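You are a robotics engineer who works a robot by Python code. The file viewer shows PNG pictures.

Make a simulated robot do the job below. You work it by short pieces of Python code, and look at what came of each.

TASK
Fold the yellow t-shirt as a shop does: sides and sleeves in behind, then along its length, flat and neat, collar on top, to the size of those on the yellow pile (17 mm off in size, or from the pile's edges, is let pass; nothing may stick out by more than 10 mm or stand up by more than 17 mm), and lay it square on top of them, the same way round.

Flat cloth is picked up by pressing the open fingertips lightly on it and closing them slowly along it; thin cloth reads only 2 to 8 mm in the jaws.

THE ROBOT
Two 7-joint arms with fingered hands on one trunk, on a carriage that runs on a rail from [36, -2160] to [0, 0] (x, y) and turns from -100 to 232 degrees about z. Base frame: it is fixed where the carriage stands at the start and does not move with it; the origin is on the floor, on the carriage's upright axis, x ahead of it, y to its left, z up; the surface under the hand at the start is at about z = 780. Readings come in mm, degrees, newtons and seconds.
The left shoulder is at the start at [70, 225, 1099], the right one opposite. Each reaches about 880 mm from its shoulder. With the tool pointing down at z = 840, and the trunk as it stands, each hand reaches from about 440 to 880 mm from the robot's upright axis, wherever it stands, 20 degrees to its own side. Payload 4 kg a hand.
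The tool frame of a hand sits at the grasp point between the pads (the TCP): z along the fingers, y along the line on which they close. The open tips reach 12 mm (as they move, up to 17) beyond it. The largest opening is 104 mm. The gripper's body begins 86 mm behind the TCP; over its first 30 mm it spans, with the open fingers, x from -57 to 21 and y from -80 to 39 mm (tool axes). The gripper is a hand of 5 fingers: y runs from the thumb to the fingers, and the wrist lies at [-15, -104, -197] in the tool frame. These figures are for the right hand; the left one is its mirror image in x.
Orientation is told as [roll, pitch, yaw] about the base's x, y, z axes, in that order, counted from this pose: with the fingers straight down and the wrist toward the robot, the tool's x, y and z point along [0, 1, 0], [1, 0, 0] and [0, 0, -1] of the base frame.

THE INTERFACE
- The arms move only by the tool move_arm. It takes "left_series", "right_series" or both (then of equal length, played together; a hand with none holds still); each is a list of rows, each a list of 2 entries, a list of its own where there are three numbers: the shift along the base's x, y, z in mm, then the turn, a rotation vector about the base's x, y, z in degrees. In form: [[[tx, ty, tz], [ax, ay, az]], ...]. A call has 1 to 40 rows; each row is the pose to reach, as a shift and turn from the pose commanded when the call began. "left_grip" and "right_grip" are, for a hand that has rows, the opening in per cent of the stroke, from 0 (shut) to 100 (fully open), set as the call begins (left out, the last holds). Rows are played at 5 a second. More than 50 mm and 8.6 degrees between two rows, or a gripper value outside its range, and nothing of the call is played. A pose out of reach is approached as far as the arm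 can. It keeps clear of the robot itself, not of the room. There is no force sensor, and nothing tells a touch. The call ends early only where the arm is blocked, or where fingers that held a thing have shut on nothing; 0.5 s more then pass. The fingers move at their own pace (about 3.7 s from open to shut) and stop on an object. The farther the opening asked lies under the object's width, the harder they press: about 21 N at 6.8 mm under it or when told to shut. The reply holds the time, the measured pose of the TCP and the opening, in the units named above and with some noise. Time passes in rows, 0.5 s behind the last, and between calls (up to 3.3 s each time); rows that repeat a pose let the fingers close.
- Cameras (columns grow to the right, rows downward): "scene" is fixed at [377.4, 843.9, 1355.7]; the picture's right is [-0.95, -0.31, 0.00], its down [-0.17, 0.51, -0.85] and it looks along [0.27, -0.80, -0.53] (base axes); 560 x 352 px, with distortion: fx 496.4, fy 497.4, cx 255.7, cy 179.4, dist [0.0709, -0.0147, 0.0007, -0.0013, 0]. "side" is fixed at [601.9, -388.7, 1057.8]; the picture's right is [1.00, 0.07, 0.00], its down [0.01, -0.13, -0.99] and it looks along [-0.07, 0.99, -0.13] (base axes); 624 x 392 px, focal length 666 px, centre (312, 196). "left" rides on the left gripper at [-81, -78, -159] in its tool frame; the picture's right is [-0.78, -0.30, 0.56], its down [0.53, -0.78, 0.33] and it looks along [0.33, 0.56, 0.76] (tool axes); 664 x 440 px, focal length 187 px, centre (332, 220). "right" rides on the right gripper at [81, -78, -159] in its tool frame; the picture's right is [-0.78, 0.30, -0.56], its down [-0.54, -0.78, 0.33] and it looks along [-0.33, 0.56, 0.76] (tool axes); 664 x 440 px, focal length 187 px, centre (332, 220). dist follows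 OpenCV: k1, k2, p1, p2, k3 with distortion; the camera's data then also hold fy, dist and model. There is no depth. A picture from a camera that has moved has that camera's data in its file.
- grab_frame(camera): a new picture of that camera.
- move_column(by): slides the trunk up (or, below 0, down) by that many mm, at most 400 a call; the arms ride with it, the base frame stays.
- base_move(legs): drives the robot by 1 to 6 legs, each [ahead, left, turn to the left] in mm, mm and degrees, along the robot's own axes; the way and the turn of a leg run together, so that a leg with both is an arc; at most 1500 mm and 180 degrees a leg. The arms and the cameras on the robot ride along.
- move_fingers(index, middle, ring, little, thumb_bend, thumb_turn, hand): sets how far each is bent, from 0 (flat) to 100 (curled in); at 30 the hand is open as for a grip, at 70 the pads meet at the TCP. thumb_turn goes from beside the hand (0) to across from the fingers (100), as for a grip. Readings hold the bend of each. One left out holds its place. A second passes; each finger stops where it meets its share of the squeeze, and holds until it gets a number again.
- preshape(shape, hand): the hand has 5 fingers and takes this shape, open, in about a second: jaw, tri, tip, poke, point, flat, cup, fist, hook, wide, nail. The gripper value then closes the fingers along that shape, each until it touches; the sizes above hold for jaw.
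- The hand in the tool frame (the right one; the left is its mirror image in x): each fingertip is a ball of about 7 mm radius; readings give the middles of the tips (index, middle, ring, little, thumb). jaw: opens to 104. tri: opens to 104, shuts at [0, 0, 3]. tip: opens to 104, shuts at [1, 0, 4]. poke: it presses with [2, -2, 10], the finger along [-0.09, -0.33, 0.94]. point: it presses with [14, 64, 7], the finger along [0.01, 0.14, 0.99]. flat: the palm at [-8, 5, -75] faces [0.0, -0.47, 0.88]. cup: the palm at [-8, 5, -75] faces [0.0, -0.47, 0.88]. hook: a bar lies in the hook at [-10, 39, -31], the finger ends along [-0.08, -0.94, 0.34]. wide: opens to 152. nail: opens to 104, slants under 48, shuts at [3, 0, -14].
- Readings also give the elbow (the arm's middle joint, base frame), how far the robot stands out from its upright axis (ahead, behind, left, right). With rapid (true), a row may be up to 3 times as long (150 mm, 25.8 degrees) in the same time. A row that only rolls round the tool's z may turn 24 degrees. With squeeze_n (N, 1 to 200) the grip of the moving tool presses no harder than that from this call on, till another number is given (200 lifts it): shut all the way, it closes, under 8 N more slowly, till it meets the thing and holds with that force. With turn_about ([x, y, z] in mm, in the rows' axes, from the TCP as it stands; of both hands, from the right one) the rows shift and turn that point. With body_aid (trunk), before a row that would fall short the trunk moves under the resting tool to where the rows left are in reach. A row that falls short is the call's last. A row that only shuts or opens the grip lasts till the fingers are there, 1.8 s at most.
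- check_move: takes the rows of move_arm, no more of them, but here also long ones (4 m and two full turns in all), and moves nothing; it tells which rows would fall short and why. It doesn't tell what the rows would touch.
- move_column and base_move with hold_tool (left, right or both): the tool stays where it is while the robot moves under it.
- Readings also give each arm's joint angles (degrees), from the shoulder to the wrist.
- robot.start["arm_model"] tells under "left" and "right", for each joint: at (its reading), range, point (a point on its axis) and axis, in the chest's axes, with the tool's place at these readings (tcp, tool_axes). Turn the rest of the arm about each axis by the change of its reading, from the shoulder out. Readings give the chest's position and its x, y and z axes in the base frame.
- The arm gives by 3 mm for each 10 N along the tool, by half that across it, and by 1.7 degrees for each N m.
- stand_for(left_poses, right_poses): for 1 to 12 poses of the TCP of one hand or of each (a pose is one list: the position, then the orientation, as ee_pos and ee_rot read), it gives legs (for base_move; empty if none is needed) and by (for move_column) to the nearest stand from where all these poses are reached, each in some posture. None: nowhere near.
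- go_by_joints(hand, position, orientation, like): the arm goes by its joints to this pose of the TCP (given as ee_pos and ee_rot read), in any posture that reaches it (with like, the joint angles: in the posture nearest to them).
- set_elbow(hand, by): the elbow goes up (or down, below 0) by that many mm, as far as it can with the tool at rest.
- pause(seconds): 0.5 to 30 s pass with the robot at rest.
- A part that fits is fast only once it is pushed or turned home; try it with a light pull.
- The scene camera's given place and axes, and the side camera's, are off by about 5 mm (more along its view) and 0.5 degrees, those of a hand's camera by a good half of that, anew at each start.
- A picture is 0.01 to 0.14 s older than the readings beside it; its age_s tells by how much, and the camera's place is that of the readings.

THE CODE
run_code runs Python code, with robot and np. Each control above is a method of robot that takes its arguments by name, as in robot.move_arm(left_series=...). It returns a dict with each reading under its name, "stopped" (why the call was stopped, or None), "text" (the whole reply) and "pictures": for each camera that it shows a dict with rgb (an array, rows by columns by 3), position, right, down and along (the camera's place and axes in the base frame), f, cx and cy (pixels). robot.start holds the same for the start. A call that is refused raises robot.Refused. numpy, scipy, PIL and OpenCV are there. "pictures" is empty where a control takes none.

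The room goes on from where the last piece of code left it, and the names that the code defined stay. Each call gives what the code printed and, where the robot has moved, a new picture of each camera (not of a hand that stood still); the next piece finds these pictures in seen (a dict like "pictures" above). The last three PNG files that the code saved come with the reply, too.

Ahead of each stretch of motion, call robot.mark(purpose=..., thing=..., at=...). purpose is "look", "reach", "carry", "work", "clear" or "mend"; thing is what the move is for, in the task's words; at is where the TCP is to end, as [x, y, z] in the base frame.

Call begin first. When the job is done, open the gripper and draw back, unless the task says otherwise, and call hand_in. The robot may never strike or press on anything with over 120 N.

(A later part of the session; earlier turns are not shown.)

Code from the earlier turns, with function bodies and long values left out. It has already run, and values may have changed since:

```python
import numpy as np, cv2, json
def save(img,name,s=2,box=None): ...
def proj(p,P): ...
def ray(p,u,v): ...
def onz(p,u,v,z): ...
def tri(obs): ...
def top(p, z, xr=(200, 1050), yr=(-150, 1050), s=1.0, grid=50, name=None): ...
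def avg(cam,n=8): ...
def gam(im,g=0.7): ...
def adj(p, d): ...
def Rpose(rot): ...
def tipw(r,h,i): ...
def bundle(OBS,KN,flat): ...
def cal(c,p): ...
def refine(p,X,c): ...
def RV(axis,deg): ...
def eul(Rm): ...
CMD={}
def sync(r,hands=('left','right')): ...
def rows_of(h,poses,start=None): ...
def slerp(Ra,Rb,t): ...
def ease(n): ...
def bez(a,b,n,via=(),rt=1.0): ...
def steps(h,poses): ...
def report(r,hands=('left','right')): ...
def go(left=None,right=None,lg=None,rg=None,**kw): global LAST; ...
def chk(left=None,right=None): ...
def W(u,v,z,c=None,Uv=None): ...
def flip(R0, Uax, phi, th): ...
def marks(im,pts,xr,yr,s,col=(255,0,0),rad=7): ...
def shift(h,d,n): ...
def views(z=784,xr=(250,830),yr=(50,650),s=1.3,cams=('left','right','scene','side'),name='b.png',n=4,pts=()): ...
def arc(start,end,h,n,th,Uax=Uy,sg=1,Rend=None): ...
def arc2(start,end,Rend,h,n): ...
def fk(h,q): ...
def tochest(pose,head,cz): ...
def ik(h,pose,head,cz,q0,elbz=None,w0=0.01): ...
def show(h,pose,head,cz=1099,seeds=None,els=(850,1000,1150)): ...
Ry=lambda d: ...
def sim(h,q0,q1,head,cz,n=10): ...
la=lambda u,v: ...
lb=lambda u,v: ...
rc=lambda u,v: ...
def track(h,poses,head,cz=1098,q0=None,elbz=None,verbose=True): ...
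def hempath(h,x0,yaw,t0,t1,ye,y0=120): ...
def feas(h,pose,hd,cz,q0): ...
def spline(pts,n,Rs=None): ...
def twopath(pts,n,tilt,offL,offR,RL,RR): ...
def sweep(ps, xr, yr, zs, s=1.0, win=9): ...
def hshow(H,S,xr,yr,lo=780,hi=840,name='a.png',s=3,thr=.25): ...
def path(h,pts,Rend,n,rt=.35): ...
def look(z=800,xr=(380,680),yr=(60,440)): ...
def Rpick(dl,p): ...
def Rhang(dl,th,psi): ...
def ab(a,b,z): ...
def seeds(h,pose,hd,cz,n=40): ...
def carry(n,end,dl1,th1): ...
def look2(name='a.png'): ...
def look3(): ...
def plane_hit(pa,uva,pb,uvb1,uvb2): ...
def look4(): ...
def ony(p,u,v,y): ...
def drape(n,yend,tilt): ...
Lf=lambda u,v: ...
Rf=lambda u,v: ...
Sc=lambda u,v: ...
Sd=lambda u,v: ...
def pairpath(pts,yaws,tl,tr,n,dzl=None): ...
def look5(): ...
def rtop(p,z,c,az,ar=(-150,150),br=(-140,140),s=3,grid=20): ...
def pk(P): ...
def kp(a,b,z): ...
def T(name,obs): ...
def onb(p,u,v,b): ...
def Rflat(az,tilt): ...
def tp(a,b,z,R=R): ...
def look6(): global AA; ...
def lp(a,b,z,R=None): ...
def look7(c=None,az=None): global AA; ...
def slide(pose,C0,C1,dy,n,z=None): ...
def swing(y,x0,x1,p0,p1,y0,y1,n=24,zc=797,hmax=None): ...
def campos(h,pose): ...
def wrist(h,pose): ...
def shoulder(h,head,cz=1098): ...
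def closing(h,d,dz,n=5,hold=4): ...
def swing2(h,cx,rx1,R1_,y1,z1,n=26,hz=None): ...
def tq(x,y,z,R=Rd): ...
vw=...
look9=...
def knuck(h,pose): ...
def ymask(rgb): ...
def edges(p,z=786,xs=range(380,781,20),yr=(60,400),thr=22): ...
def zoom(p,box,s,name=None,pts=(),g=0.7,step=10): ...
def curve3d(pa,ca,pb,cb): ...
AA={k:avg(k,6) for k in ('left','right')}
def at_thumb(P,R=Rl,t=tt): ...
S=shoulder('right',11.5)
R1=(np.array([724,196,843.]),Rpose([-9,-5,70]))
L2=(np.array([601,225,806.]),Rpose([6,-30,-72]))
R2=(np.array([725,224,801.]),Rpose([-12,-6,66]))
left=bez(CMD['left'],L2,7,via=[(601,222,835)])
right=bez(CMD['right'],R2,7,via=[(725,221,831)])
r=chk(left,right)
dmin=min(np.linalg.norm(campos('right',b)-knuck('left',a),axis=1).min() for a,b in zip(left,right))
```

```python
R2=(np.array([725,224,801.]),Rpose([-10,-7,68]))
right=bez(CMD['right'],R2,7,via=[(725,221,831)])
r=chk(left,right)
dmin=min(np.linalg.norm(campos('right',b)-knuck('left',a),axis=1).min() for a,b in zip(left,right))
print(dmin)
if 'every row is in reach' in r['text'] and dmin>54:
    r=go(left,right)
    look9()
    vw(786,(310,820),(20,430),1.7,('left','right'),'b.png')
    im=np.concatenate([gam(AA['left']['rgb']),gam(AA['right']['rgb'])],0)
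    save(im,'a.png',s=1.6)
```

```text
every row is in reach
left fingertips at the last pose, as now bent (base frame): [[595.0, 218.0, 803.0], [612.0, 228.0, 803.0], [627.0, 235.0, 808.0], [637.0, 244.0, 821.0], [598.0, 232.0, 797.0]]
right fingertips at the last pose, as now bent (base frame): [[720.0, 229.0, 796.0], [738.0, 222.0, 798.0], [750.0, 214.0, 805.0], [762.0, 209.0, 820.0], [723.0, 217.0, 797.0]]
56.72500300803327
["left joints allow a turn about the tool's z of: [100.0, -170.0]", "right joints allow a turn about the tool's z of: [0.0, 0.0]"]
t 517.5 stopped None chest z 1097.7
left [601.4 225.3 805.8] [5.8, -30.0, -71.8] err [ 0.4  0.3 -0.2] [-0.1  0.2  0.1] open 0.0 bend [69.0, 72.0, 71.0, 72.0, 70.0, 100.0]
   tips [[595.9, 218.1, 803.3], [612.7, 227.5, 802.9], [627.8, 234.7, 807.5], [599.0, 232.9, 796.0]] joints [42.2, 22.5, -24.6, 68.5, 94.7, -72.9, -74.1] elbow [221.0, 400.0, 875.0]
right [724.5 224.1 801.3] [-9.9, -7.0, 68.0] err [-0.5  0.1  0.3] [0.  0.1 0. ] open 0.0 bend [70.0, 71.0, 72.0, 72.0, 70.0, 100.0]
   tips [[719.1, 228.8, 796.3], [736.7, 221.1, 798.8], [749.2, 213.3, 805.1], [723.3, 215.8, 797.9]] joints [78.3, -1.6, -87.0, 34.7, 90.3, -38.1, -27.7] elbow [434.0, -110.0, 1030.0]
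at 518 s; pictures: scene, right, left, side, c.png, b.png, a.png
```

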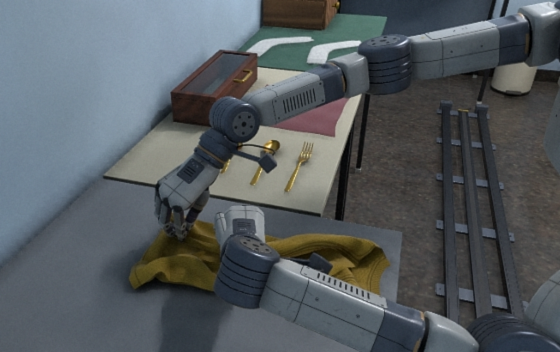

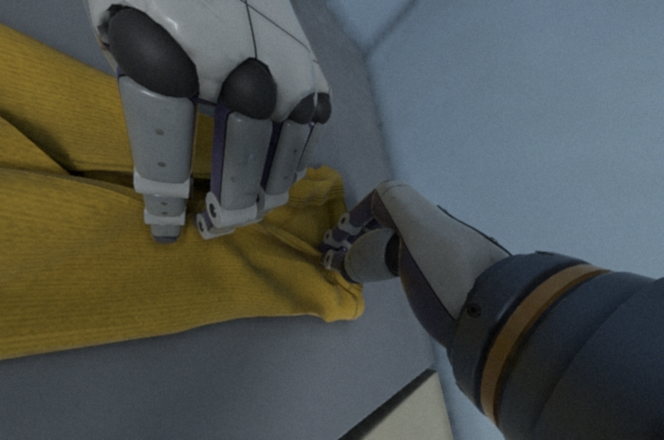

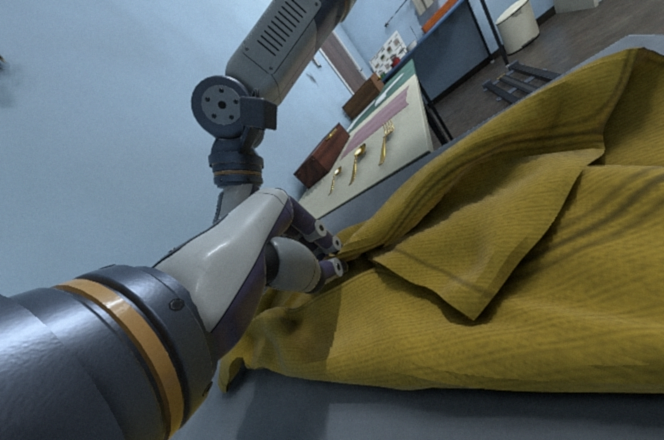

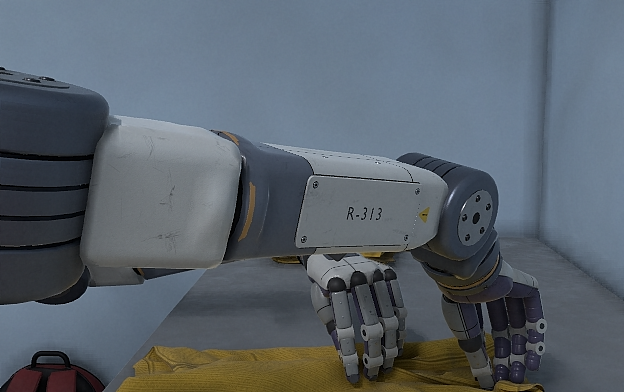

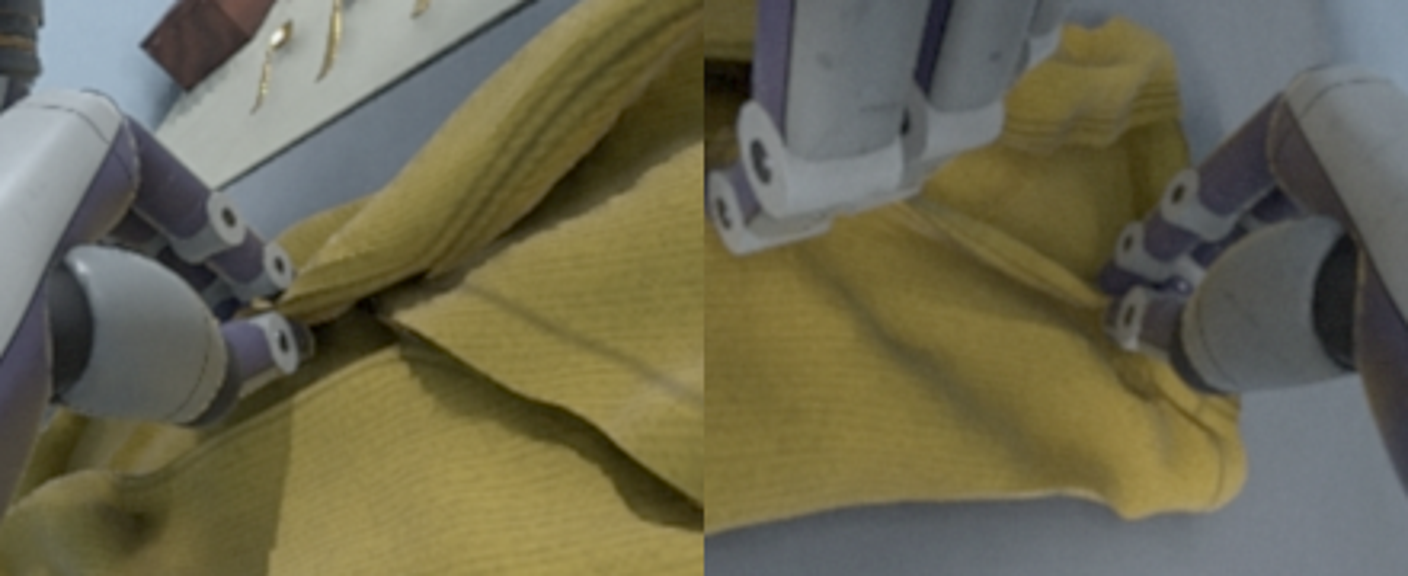

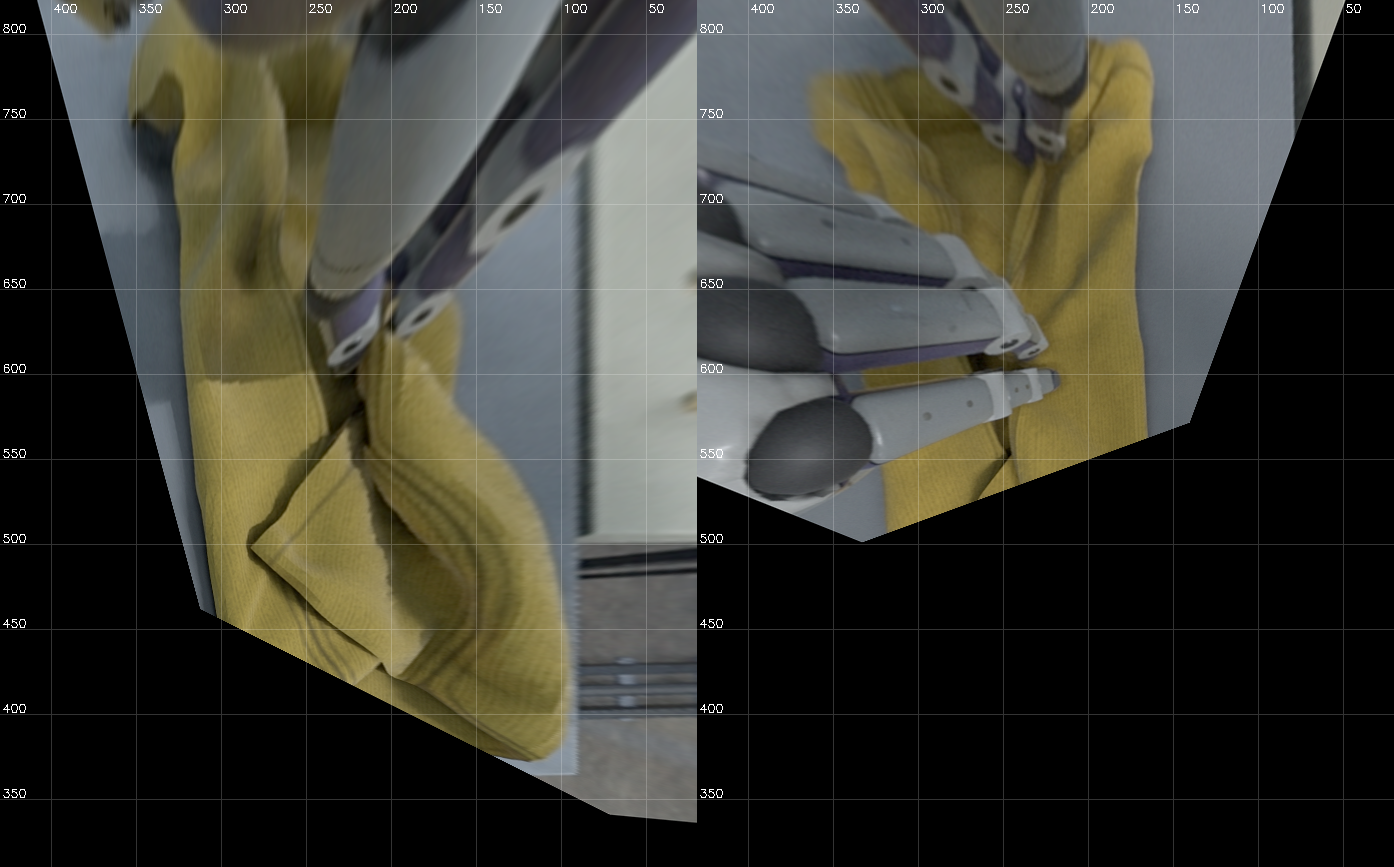

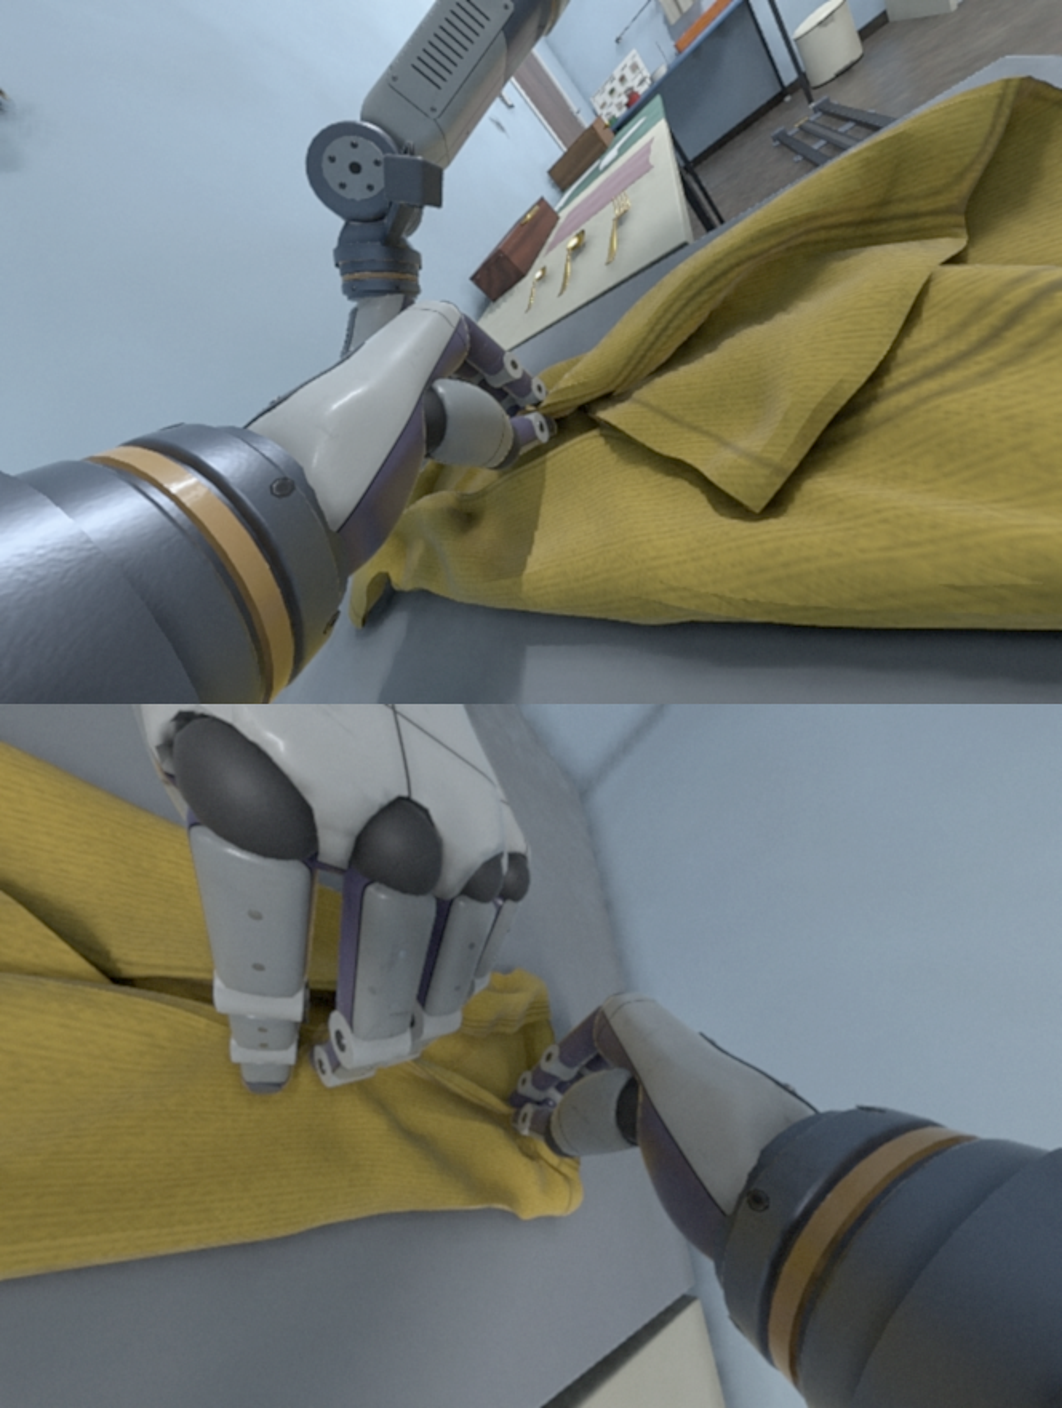

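```python
pL,RL=CMD['left']; pR,RR=CMD['right']
a=(pL+np.array([0,6,8.]),RL)
left=bez((pL,RL),a,5)+bez(a,(np.array([728,335,868.]),Rpose([8,-12,-60])),11,via=[(598,268,826),(660,320,880)])
right=[(pR+np.array([0,0,0.5*i]),RR) for i in range(1,6)]
right+=bez(right[-1],(np.array([655,120,880.]),Rpose([-4,-14,45])),11,via=[(722,220,850),(690,160,885)])
for a_,b in zip(left,right):
    print(a_[0].round(),b[0].round(),np.linalg.norm(knuck('left',a_)[:,None]-knuck('right',b)[None],axis=2).min().round(),np.linalg.norm(campos('right',b)-knuck('left',a_),axis=1).min().round(),np.linalg.norm(campos('right',b)-campos('left',a_)).round())
r=chk(left,right)
dmin=min(np.linalg.norm(campos('right',b)-knuck('left',a),axis=1).min() for a,b in zip(left,right))
print(dmin)
```

```text
[601. 226. 807.] [725. 224. 802.] 45.0 57.0 202.0
[601. 227. 809.] [725. 224. 802.] 45.0 57.0 203.0
[601. 229. 811.] [725. 224. 802.] 44.0 56.0 204.0
[601. 230. 813.] [725. 224. 803.] 43.0 56.0 205.0
[601. 231. 814.] [725. 224. 804.] 43.0 56.0 206.0
[601. 237. 816.] [724. 223. 811.] 45.0 63.0 207.0
[603. 247. 821.] [722. 220. 822.] 48.0 71.0 210.0
[608. 258. 827.] [719. 213. 833.] 44.0 83.0 212.0
[617. 271. 836.] [713. 204. 845.] 43.0 100.0 215.0
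[630. 285. 845.] [706. 192. 856.] 52.0 123.0 220.0
[646. 298. 854.] [698. 178. 866.] 65.0 151.0 228.0
[664. 310. 862.] [688. 164. 873.] 76.0 183.0 238.0
[683. 320. 867.] [678. 150. 878.] 90.0 213.0 250.0
[701. 327. 870.] [669. 137. 880.] 110.0 242.0 263.0
[716. 332. 869.] [661. 127. 880.] 130.0 266.0 274.0
[728. 335. 868.] [655. 120. 880.] 145.0 283.0 282.0
every row is in reach
left fingertips at the last pose, as now bent (base frame): [[723.0, 328.0, 864.0], [738.0, 341.0, 865.0], [751.0, 350.0, 871.0], [761.0, 357.0, 886.0], [722.0, 344.0, 862.0]]
right fingertips at the last pose, as now bent (base frame): [[652.0, 127.0, 876.0], [666.0, 114.0, 876.0], [674.0, 101.0, 881.0], [683.0, 89.0, 895.0], [651.0, 115.0, 875.0]]
56.307717329485406
at 518 s; pictures: scene, side
```

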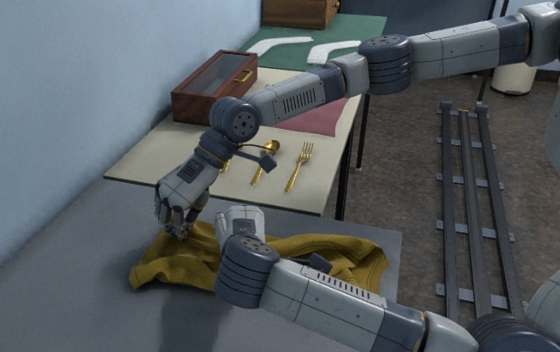

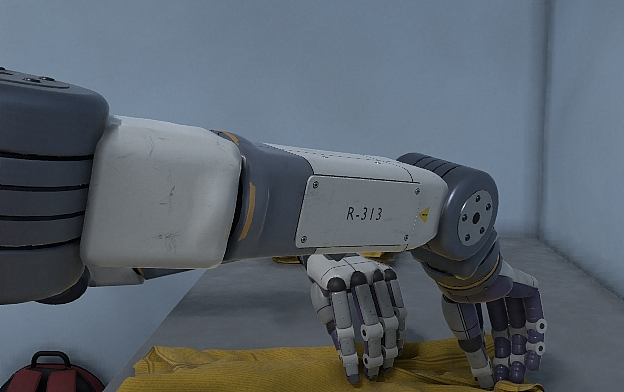

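```python
robot.mark(purpose='mend',thing='left hem corner of the yellow t-shirt',at=[728,335,868])
r=go(left,right,lg=28,rg=24)
AA={k:avg(k,6) for k in ('left','right','scene','side')}
vw(786,(310,820),(60,400),2,('left','right'),'b.png')
im=np.concatenate([gam(AA['left']['rgb']),gam(AA['right']['rgb'])],0)
save(im,'a.png',s=1.6)
vw(786,(310,820),(60,400),2,('scene',),'c.png')
```

```text
["left joints allow a turn about the tool's z of: [0.0, -150.0]", "right joints allow a turn about the tool's z of: [150.0, -20.0]"]
t 521.6 stopped None chest z 1100.9
left [727.5 335.3 867.4] [8.1, -12.2, -59.9] err [-0.5  0.3 -0.6] [-0.1 -0.2  0.1] open 29.0 bend [59.0, 59.0, 59.0, 59.0, 59.0, 100.0]
   tips [[734.2, 313.0, 867.5], [748.5, 322.8, 870.1], [761.9, 331.4, 875.4], [716.0, 354.5, 859.0]] joints [80.1, 10.6, -32.6, 10.7, 81.7, -72.6, -86.2] elbow [340.0, 353.0, 1060.0]
right [655.1 120.3 879.8] [-4.2, -14.1, 45.1] err [ 0.1  0.3 -0.2] [-0.1 -0.2  0.1] open 26.2 bend [60.0, 60.0, 60.0, 60.0, 60.0, 100.0]
   tips [[664.7, 137.7, 880.4], [677.4, 127.0, 880.7], [688.6, 115.2, 885.7], [641.3, 106.4, 872.0]] joints [88.8, 28.4, -97.5, 91.0, 49.5, -43.0, 48.2] elbow [445.0, -286.0, 1092.0]
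at 522 s; pictures: scene, right, left, side, b.png, a.png, c.png
```

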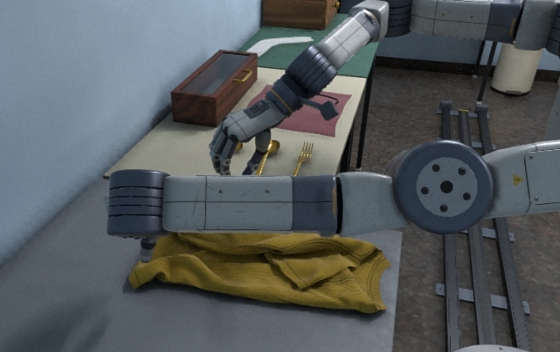

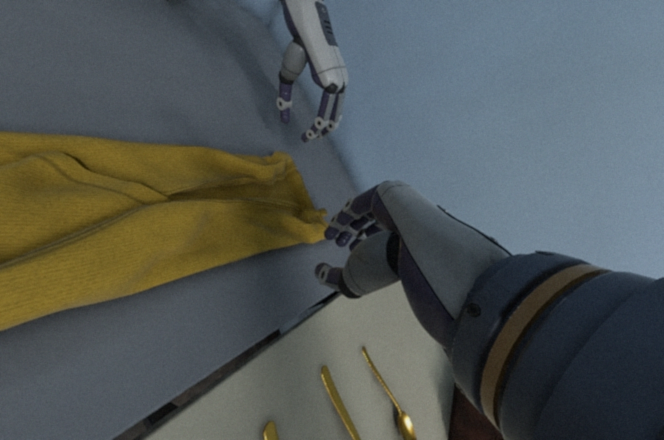

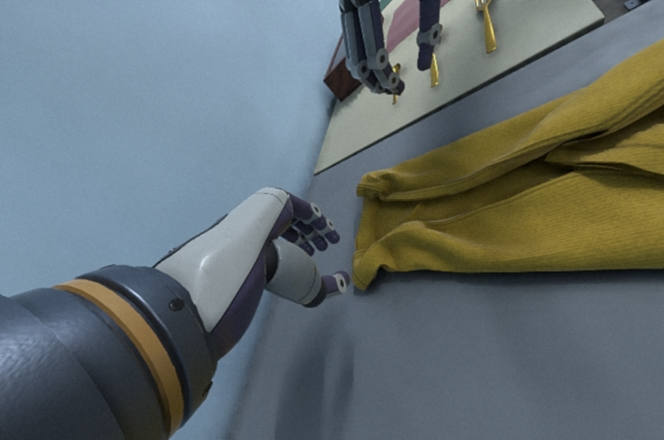

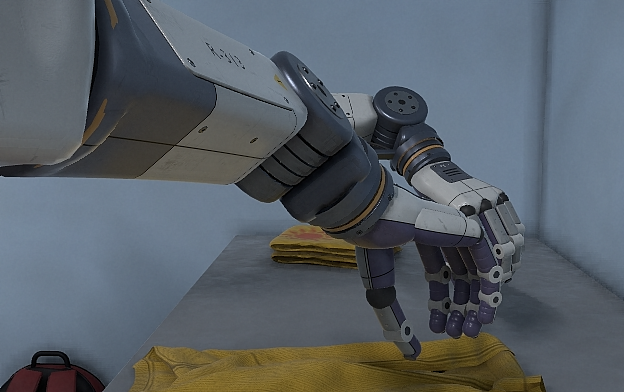

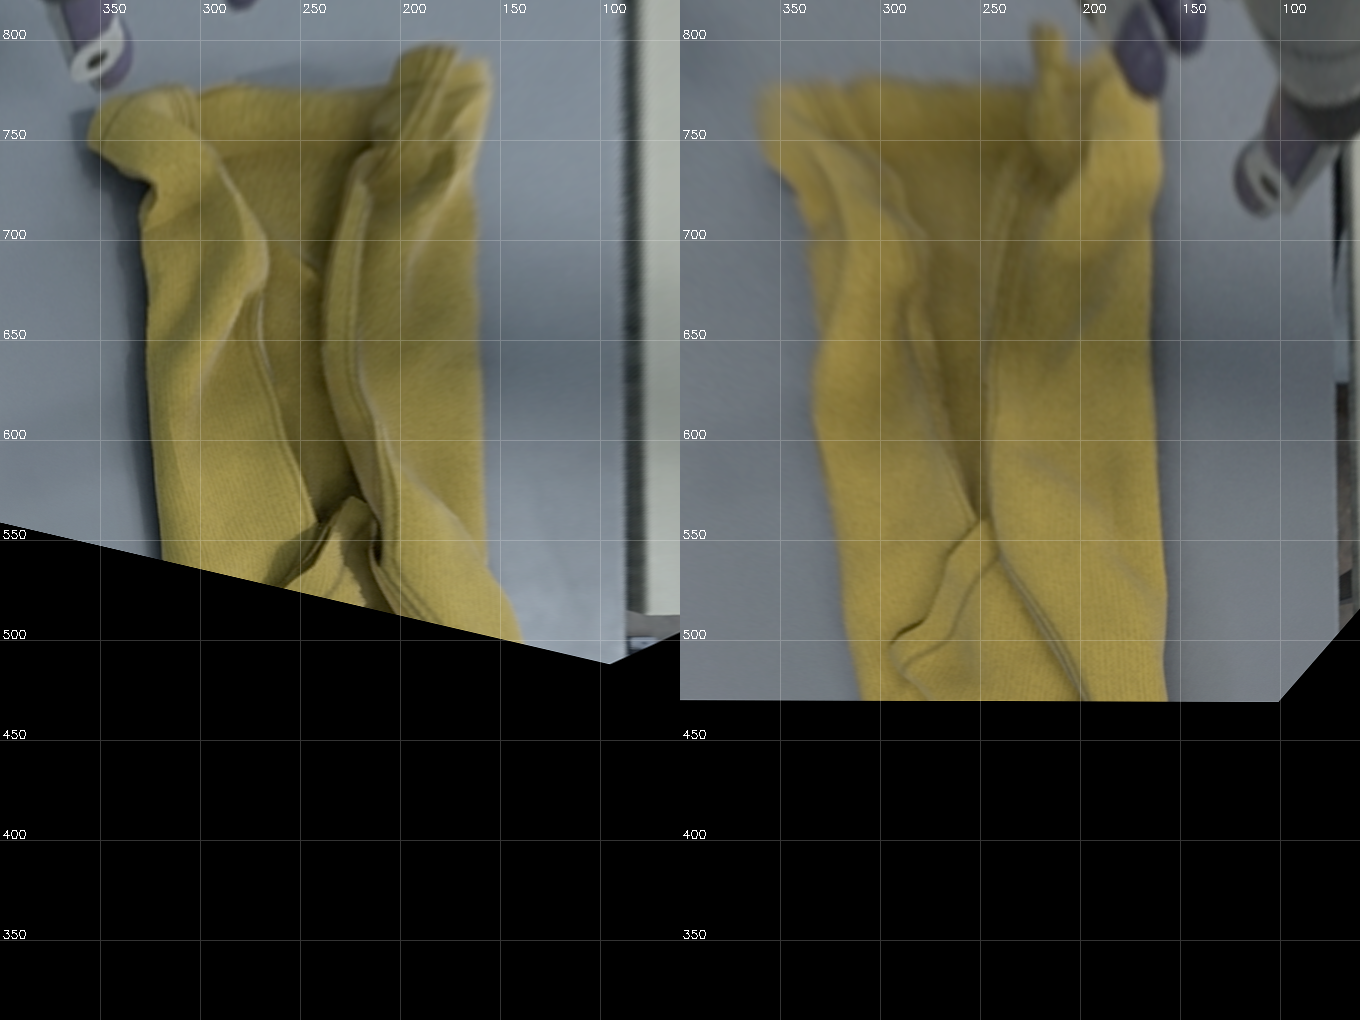

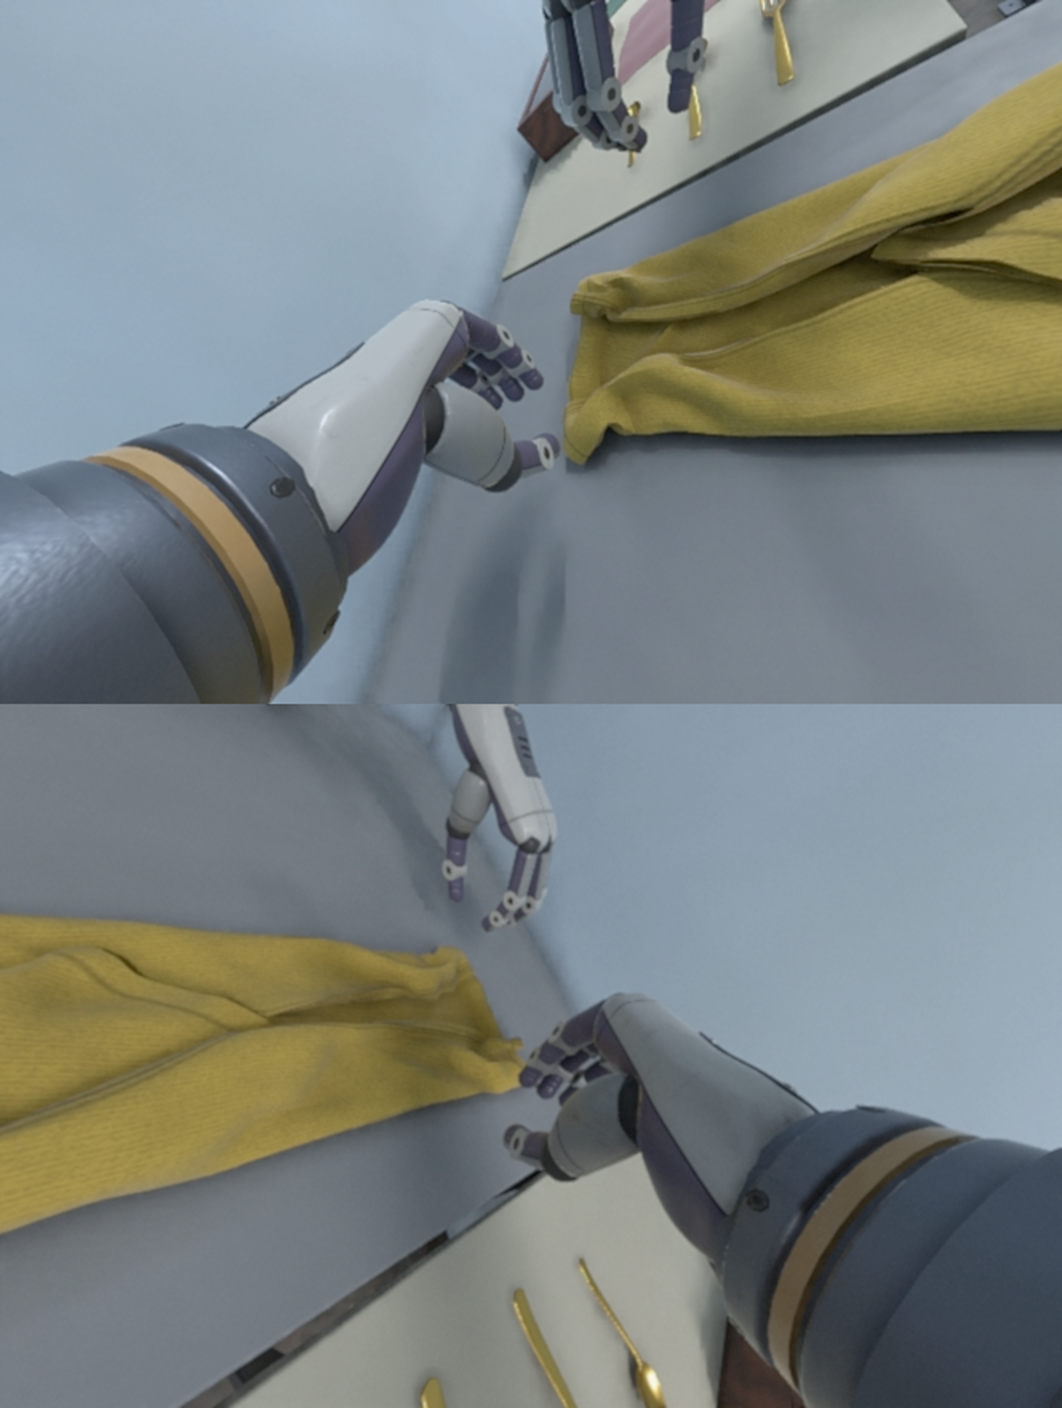

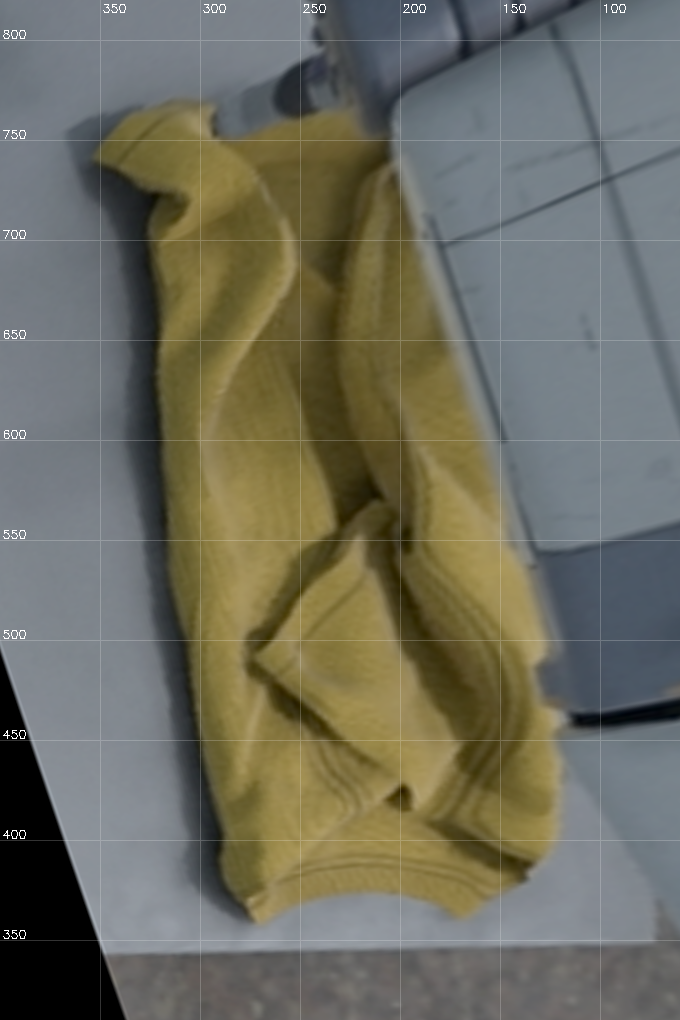

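```python
AA={k:avg(k,10) for k in ('left','right','scene','side')}
zoom(AA['left'],(335,150,495,305),7,'a.png');zoom(AA['right'],(190,130,350,265),8,'b.png');zoom(AA['scene'],(110,220,250,310),9,'c.png');
```

```text
at 522 s; pictures: a.png, b.png, c.png
```

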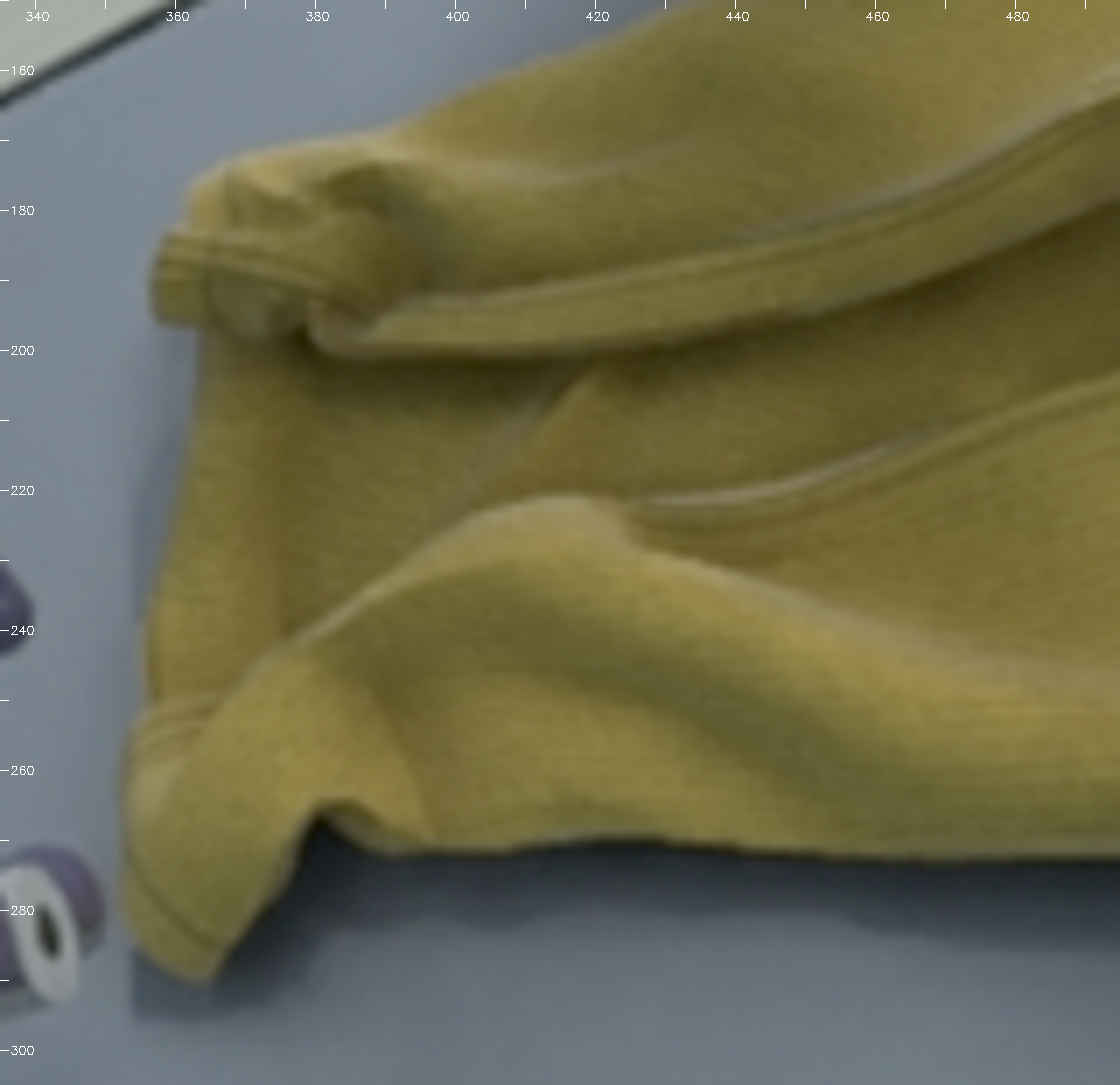

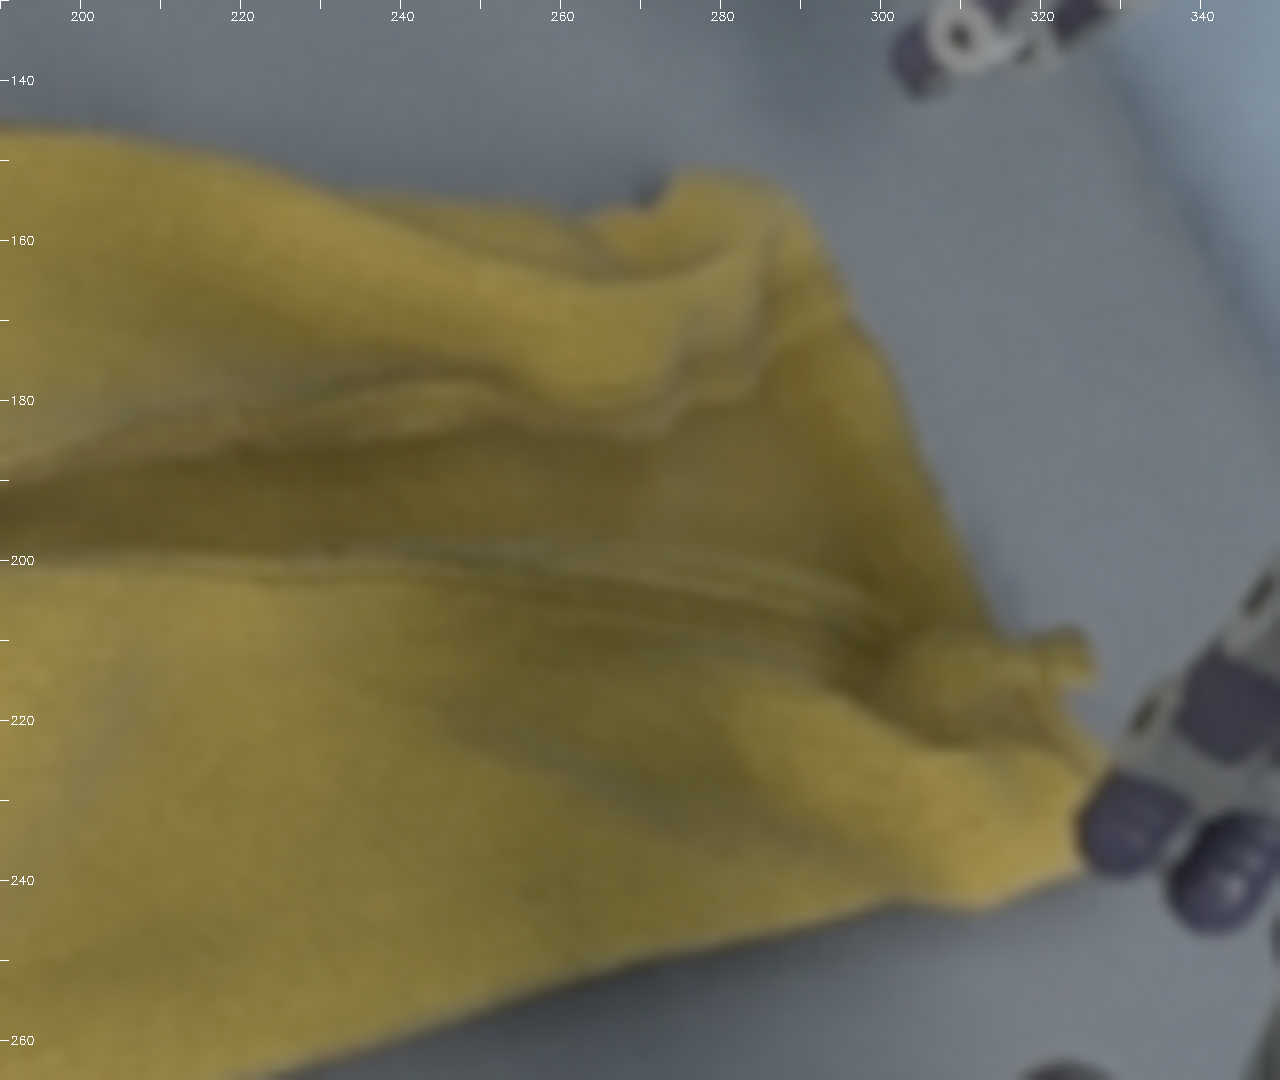

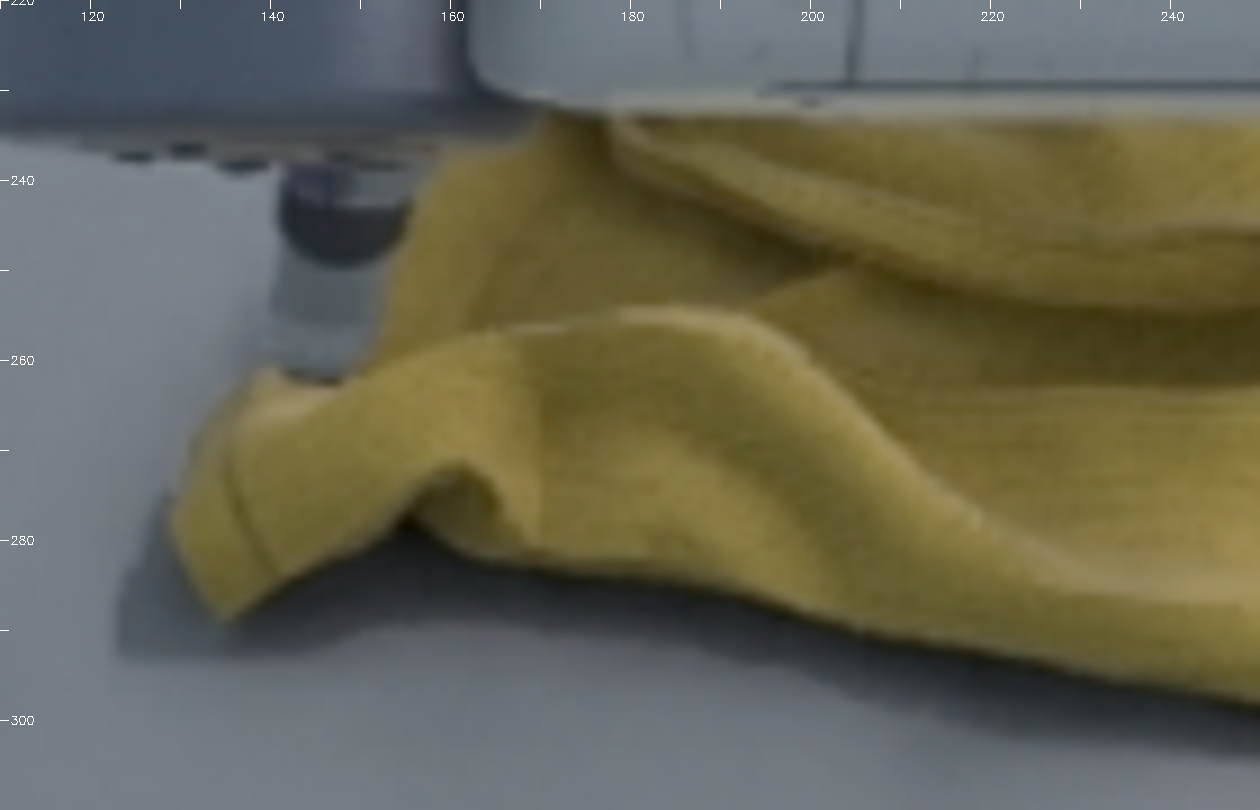

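```python
pl,pr,ps=cal('left',AA['left']),cal('right',AA['right']),cal('scene',AA['scene'])
print('tip',tri([(pl,364,290),(ps,135,289)]),tri([(pl,364,290),(pr,275,152),(ps,135,289)]))
print('seam end',tri([(pl,356,251),(pr,295,170)]),tri([(pl,356,251),(ps,139,261)]))
print('notch',tri([(pl,382,264),(ps,160,271)]))
# ridge crest: silhouette in scene vs crest in right cam
cs=[(146,263),(155,259),(165,256.5),(175,255),(185,254.5),(195,256.5),(203,264),(215,276),(230,284)]
cr=[(288,158),(283,161),(276,164),(268,166),(258,164),(245,160),(230,154),(215,149),(200,146)]
for e,P in curve3d(ps,cs,pr,cr): print(round(e,1),P.round())
print('edge')
cl=[(356,251),(366,250),(375,242),(390,232),(405,223),(418,220),(435,221),(455,216)]
cr=[(296,170),(287,174),(283,179),(276,180),(270,184),(258,184),(248,183),(232,186),(215,187),(195,191)]
for e,P in curve3d(pl,cl,pr,cr): print(round(e,1),P.round())
print('right corner',tri([(pl,357,190),(pr,325,211)]))
```

```text
tip (array([743.16751855, 354.4439621 , 788.63312077]), [array([1.2, 0.5]), array([-0.7, -0.7])]) (array([742.42446286, 354.13982559, 786.11612016]), [array([2.9, 0.7]), array([ 2.1, -0.5]), array([0. , 0.4])])
seam end (array([760.2919929 , 304.89030092, 796.29396928]), [array([1.8, 0.7]), array([ 1.3, -0.3])]) (array([762.01618292, 304.55175662, 798.01528555]), [array([0.1, 0.1]), array([-0.1, -0.1])])
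notch (array([711.95439788, 323.94223022, 806.18230517]), [array([-0.4, -0.1]), array([0.2, 0.2])])
2.2 [739. 318. 810.]
0.0 [728. 310. 815.]
0.0 [714. 301. 817.]
0.0 [700. 293. 817.]
0.0 [685. 287. 817.]
0.0 [668. 285. 816.]
0.0 [651. 293. 811.]
0.1 [625. 307. 806.]
1.6 [598. 313. 802.]
edge
2.7 [761. 305. 797.]
0.0 [750. 301. 792.]
0.0 [733. 292. 796.]
0.0 [713. 279. 795.]
0.0 [692. 269. 797.]
0.0 [678. 266. 794.]
0.1 [660. 269. 791.]
0.2 [640. 266. 790.]
right corner (array([772.45548925, 204.09674697, 808.662367  ]), [array([0.9, 0.3]), array([ 0.8, -0.3])])
at 522 s; pictures: none, as the robot has not moved
```

```python
tt=np.array([0,-39.5,4.])
for hd in (15,20,25):
    S=shoulder('right',hd)
    for rot in ([-6,-30,72],[-14,-32,68],[-18,-32,62],[-12,-36,66],[-20,-30,72]):
        R=Rpose(rot); P=np.array([753,312,792.5])-R@tt
        tips=[P+R@np.array(t) for t in ([6,39,4],[-11,39,4],[-27,39,0])]
        print(hd,rot,round(np.linalg.norm(wrist('right',(P,R))-S)),wrist('right',(P,R)).round(),campos('right',(P,R)).round(),[t.round().tolist() for t in tips])
```

```text
15 [-6, -30, 72] 698 [699. 165. 935.] [626. 237. 906.] [[768.0, 379.0, 831.0], [784.0, 373.0, 833.0], [798.0, 365.0, 838.0]]
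15 [-14, -32, 68] 676 [661. 176. 927.] [604. 258. 890.] [[773.0, 377.0, 833.0], [787.0, 368.0, 836.0], [799.0, 359.0, 843.0]]
15 [-18, -32, 62] 668 [636. 195. 924.] [593. 282. 882.] [[780.0, 374.0, 833.0], [793.0, 364.0, 837.0], [803.0, 354.0, 844.0]]
15 [-12, -36, 66] 673 [659. 168. 916.] [603. 253. 885.] [[774.0, 373.0, 838.0], [788.0, 364.0, 840.0], [800.0, 354.0, 846.0]]
15 [-20, -30, 72] 674 [654. 184. 928.] [598. 261. 882.] [[769.0, 379.0, 830.0], [783.0, 372.0, 835.0], [795.0, 363.0, 843.0]]
20 [-6, -30, 72] 678 [699. 165. 935.] [626. 237. 906.] [[768.0, 379.0, 831.0], [784.0, 373.0, 833.0], [798.0, 365.0, 838.0]]
20 [-14, -32, 68] 656 [661. 176. 927.] [604. 258. 890.] [[773.0, 377.0, 833.0], [787.0, 368.0, 836.0], [799.0, 359.0, 843.0]]
20 [-18, -32, 62] 648 [636. 195. 924.] [593. 282. 882.] [[780.0, 374.0, 833.0], [793.0, 364.0, 837.0], [803.0, 354.0, 844.0]]
20 [-12, -36, 66] 653 [659. 168. 916.] [603. 253. 885.] [[774.0, 373.0, 838.0], [788.0, 364.0, 840.0], [800.0, 354.0, 846.0]]
20 [-20, -30, 72] 654 [654. 184. 928.] [598. 261. 882.] [[769.0, 379.0, 830.0], [783.0, 372.0, 835.0], [795.0, 363.0, 843.0]]
25 [-6, -30, 72] 659 [699. 165. 935.] [626. 237. 906.] [[768.0, 379.0, 831.0], [784.0, 373.0, 833.0], [798.0, 365.0, 838.0]]
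25 [-14, -32, 68] 637 [661. 176. 927.] [604. 258. 890.] [[773.0, 377.0, 833.0], [787.0, 368.0, 836.0], [799.0, 359.0, 843.0]]
25 [-18, -32, 62] 628 [636. 195. 924.] [593. 282. 882.] [[780.0, 374.0, 833.0], [793.0, 364.0, 837.0], [803.0, 354.0, 844.0]]
25 [-12, -36, 66] 633 [659. 168. 916.] [603. 253. 885.] [[774.0, 373.0, 838.0], [788.0, 364.0, 840.0], [800.0, 354.0, 846.0]]
25 [-20, -30, 72] 634 [654. 184. 928.] [598. 261. 882.] [[769.0, 379.0, 830.0], [783.0, 372.0, 835.0], [795.0, 363.0, 843.0]]
at 522 s; pictures: none, as the robot has not moved
```

```python
robot.mark(purpose='mend',thing='left hem corner of the yellow t-shirt',at=[765,345,815])
r=robot.base_move(legs=[[0,0,13.5]]); LAST=r; sync(r); print(r['text'][:900]); report(r)
```

```text
clock: 523.1
left_ee_pos: [629.9, 494.4, 867.5]
left_ee_rot: [8.1, -12.2, -46.5]
left_opening: 29.0
left_shape: jaw
left_bend: [59.0, 59.0, 59.0, 59.0, 59.0, 100.0]
left_fingertips: [[-5.4, 20.8, 3.7], [11.5, 21.4, 3.5], [28.0, 21.8, 0.5], [43.4, 22.9, -12.9], [-0.8, -23.6, 3.4]]
left_joint angles: [80.1, 10.6, -32.6, 10.7, 81.6, -72.6, -86.2]
left_elbow: [250.0, 422.0, 1060.0]
right_ee_pos: [609.2, 268.9, 880.4]
right_ee_rot: [-4.3, -14.1, 58.5]
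right_opening: 26.2
right_shape: jaw
right_bend: [61.0, 60.0, 60.0, 60.0, 60.0, 100.0]
right_fingertips: [[5.8, 18.7, 3.7], [-10.8, 20.1, 4.9], [-27.3, 20.9, 1.2], [-42.0, 21.1, -12.5], [0.2, -20.9, 2.8]]
right_joint angles: [88.8, 28.4, -97.5, 91.0, 49.5, -43.0, 48.2]
right_elbow: [499.0, -175.0, 1092.0]
trunk travel left (down, up): [-596.0, 344.0]
robot x, y, heading: [-0.3, 1.4, 25.0]
stands out: [840.0, 1080.0, 380.0, 2230.0]
chest position
t 523.1 stopped None chest z 1100.9
left [629.9 494.4 867.5] [8.1, -12.2, -46.5] err [0. 0. 0.] [0. 0. 0.] open 29.0 bend [59.0, 59.0, 59.0, 59.0, 59.0, 100.0]
   tips [[641.0, 475.7, 867.6], [653.2, 487.1, 870.2], [664.2, 498.6, 875.5], [614.3, 510.4, 859.1]] joints [80.1, 10.6, -32.6, 10.7, 81.6, -72.6, -86.2] elbow [250.0, 422.0, 1060.0]
right [609.2 268.9 880.4] [-4.3, -14.1, 58.5] err [0. 0. 0.] [0. 0. 0.] open 26.2 bend [61.0, 60.0, 60.0, 60.0, 60.0, 100.0]
   tips [[614.5, 288.1, 881.0], [629.4, 280.5, 881.3], [643.0, 271.7, 886.3], [599.0, 252.2, 872.6]] joints [88.8, 28.4, -97.5, 91.0, 49.5, -43.0, 48.2] elbow [499.0, -175.0, 1092.0]
at 523 s; pictures: scene, right, left, side
```

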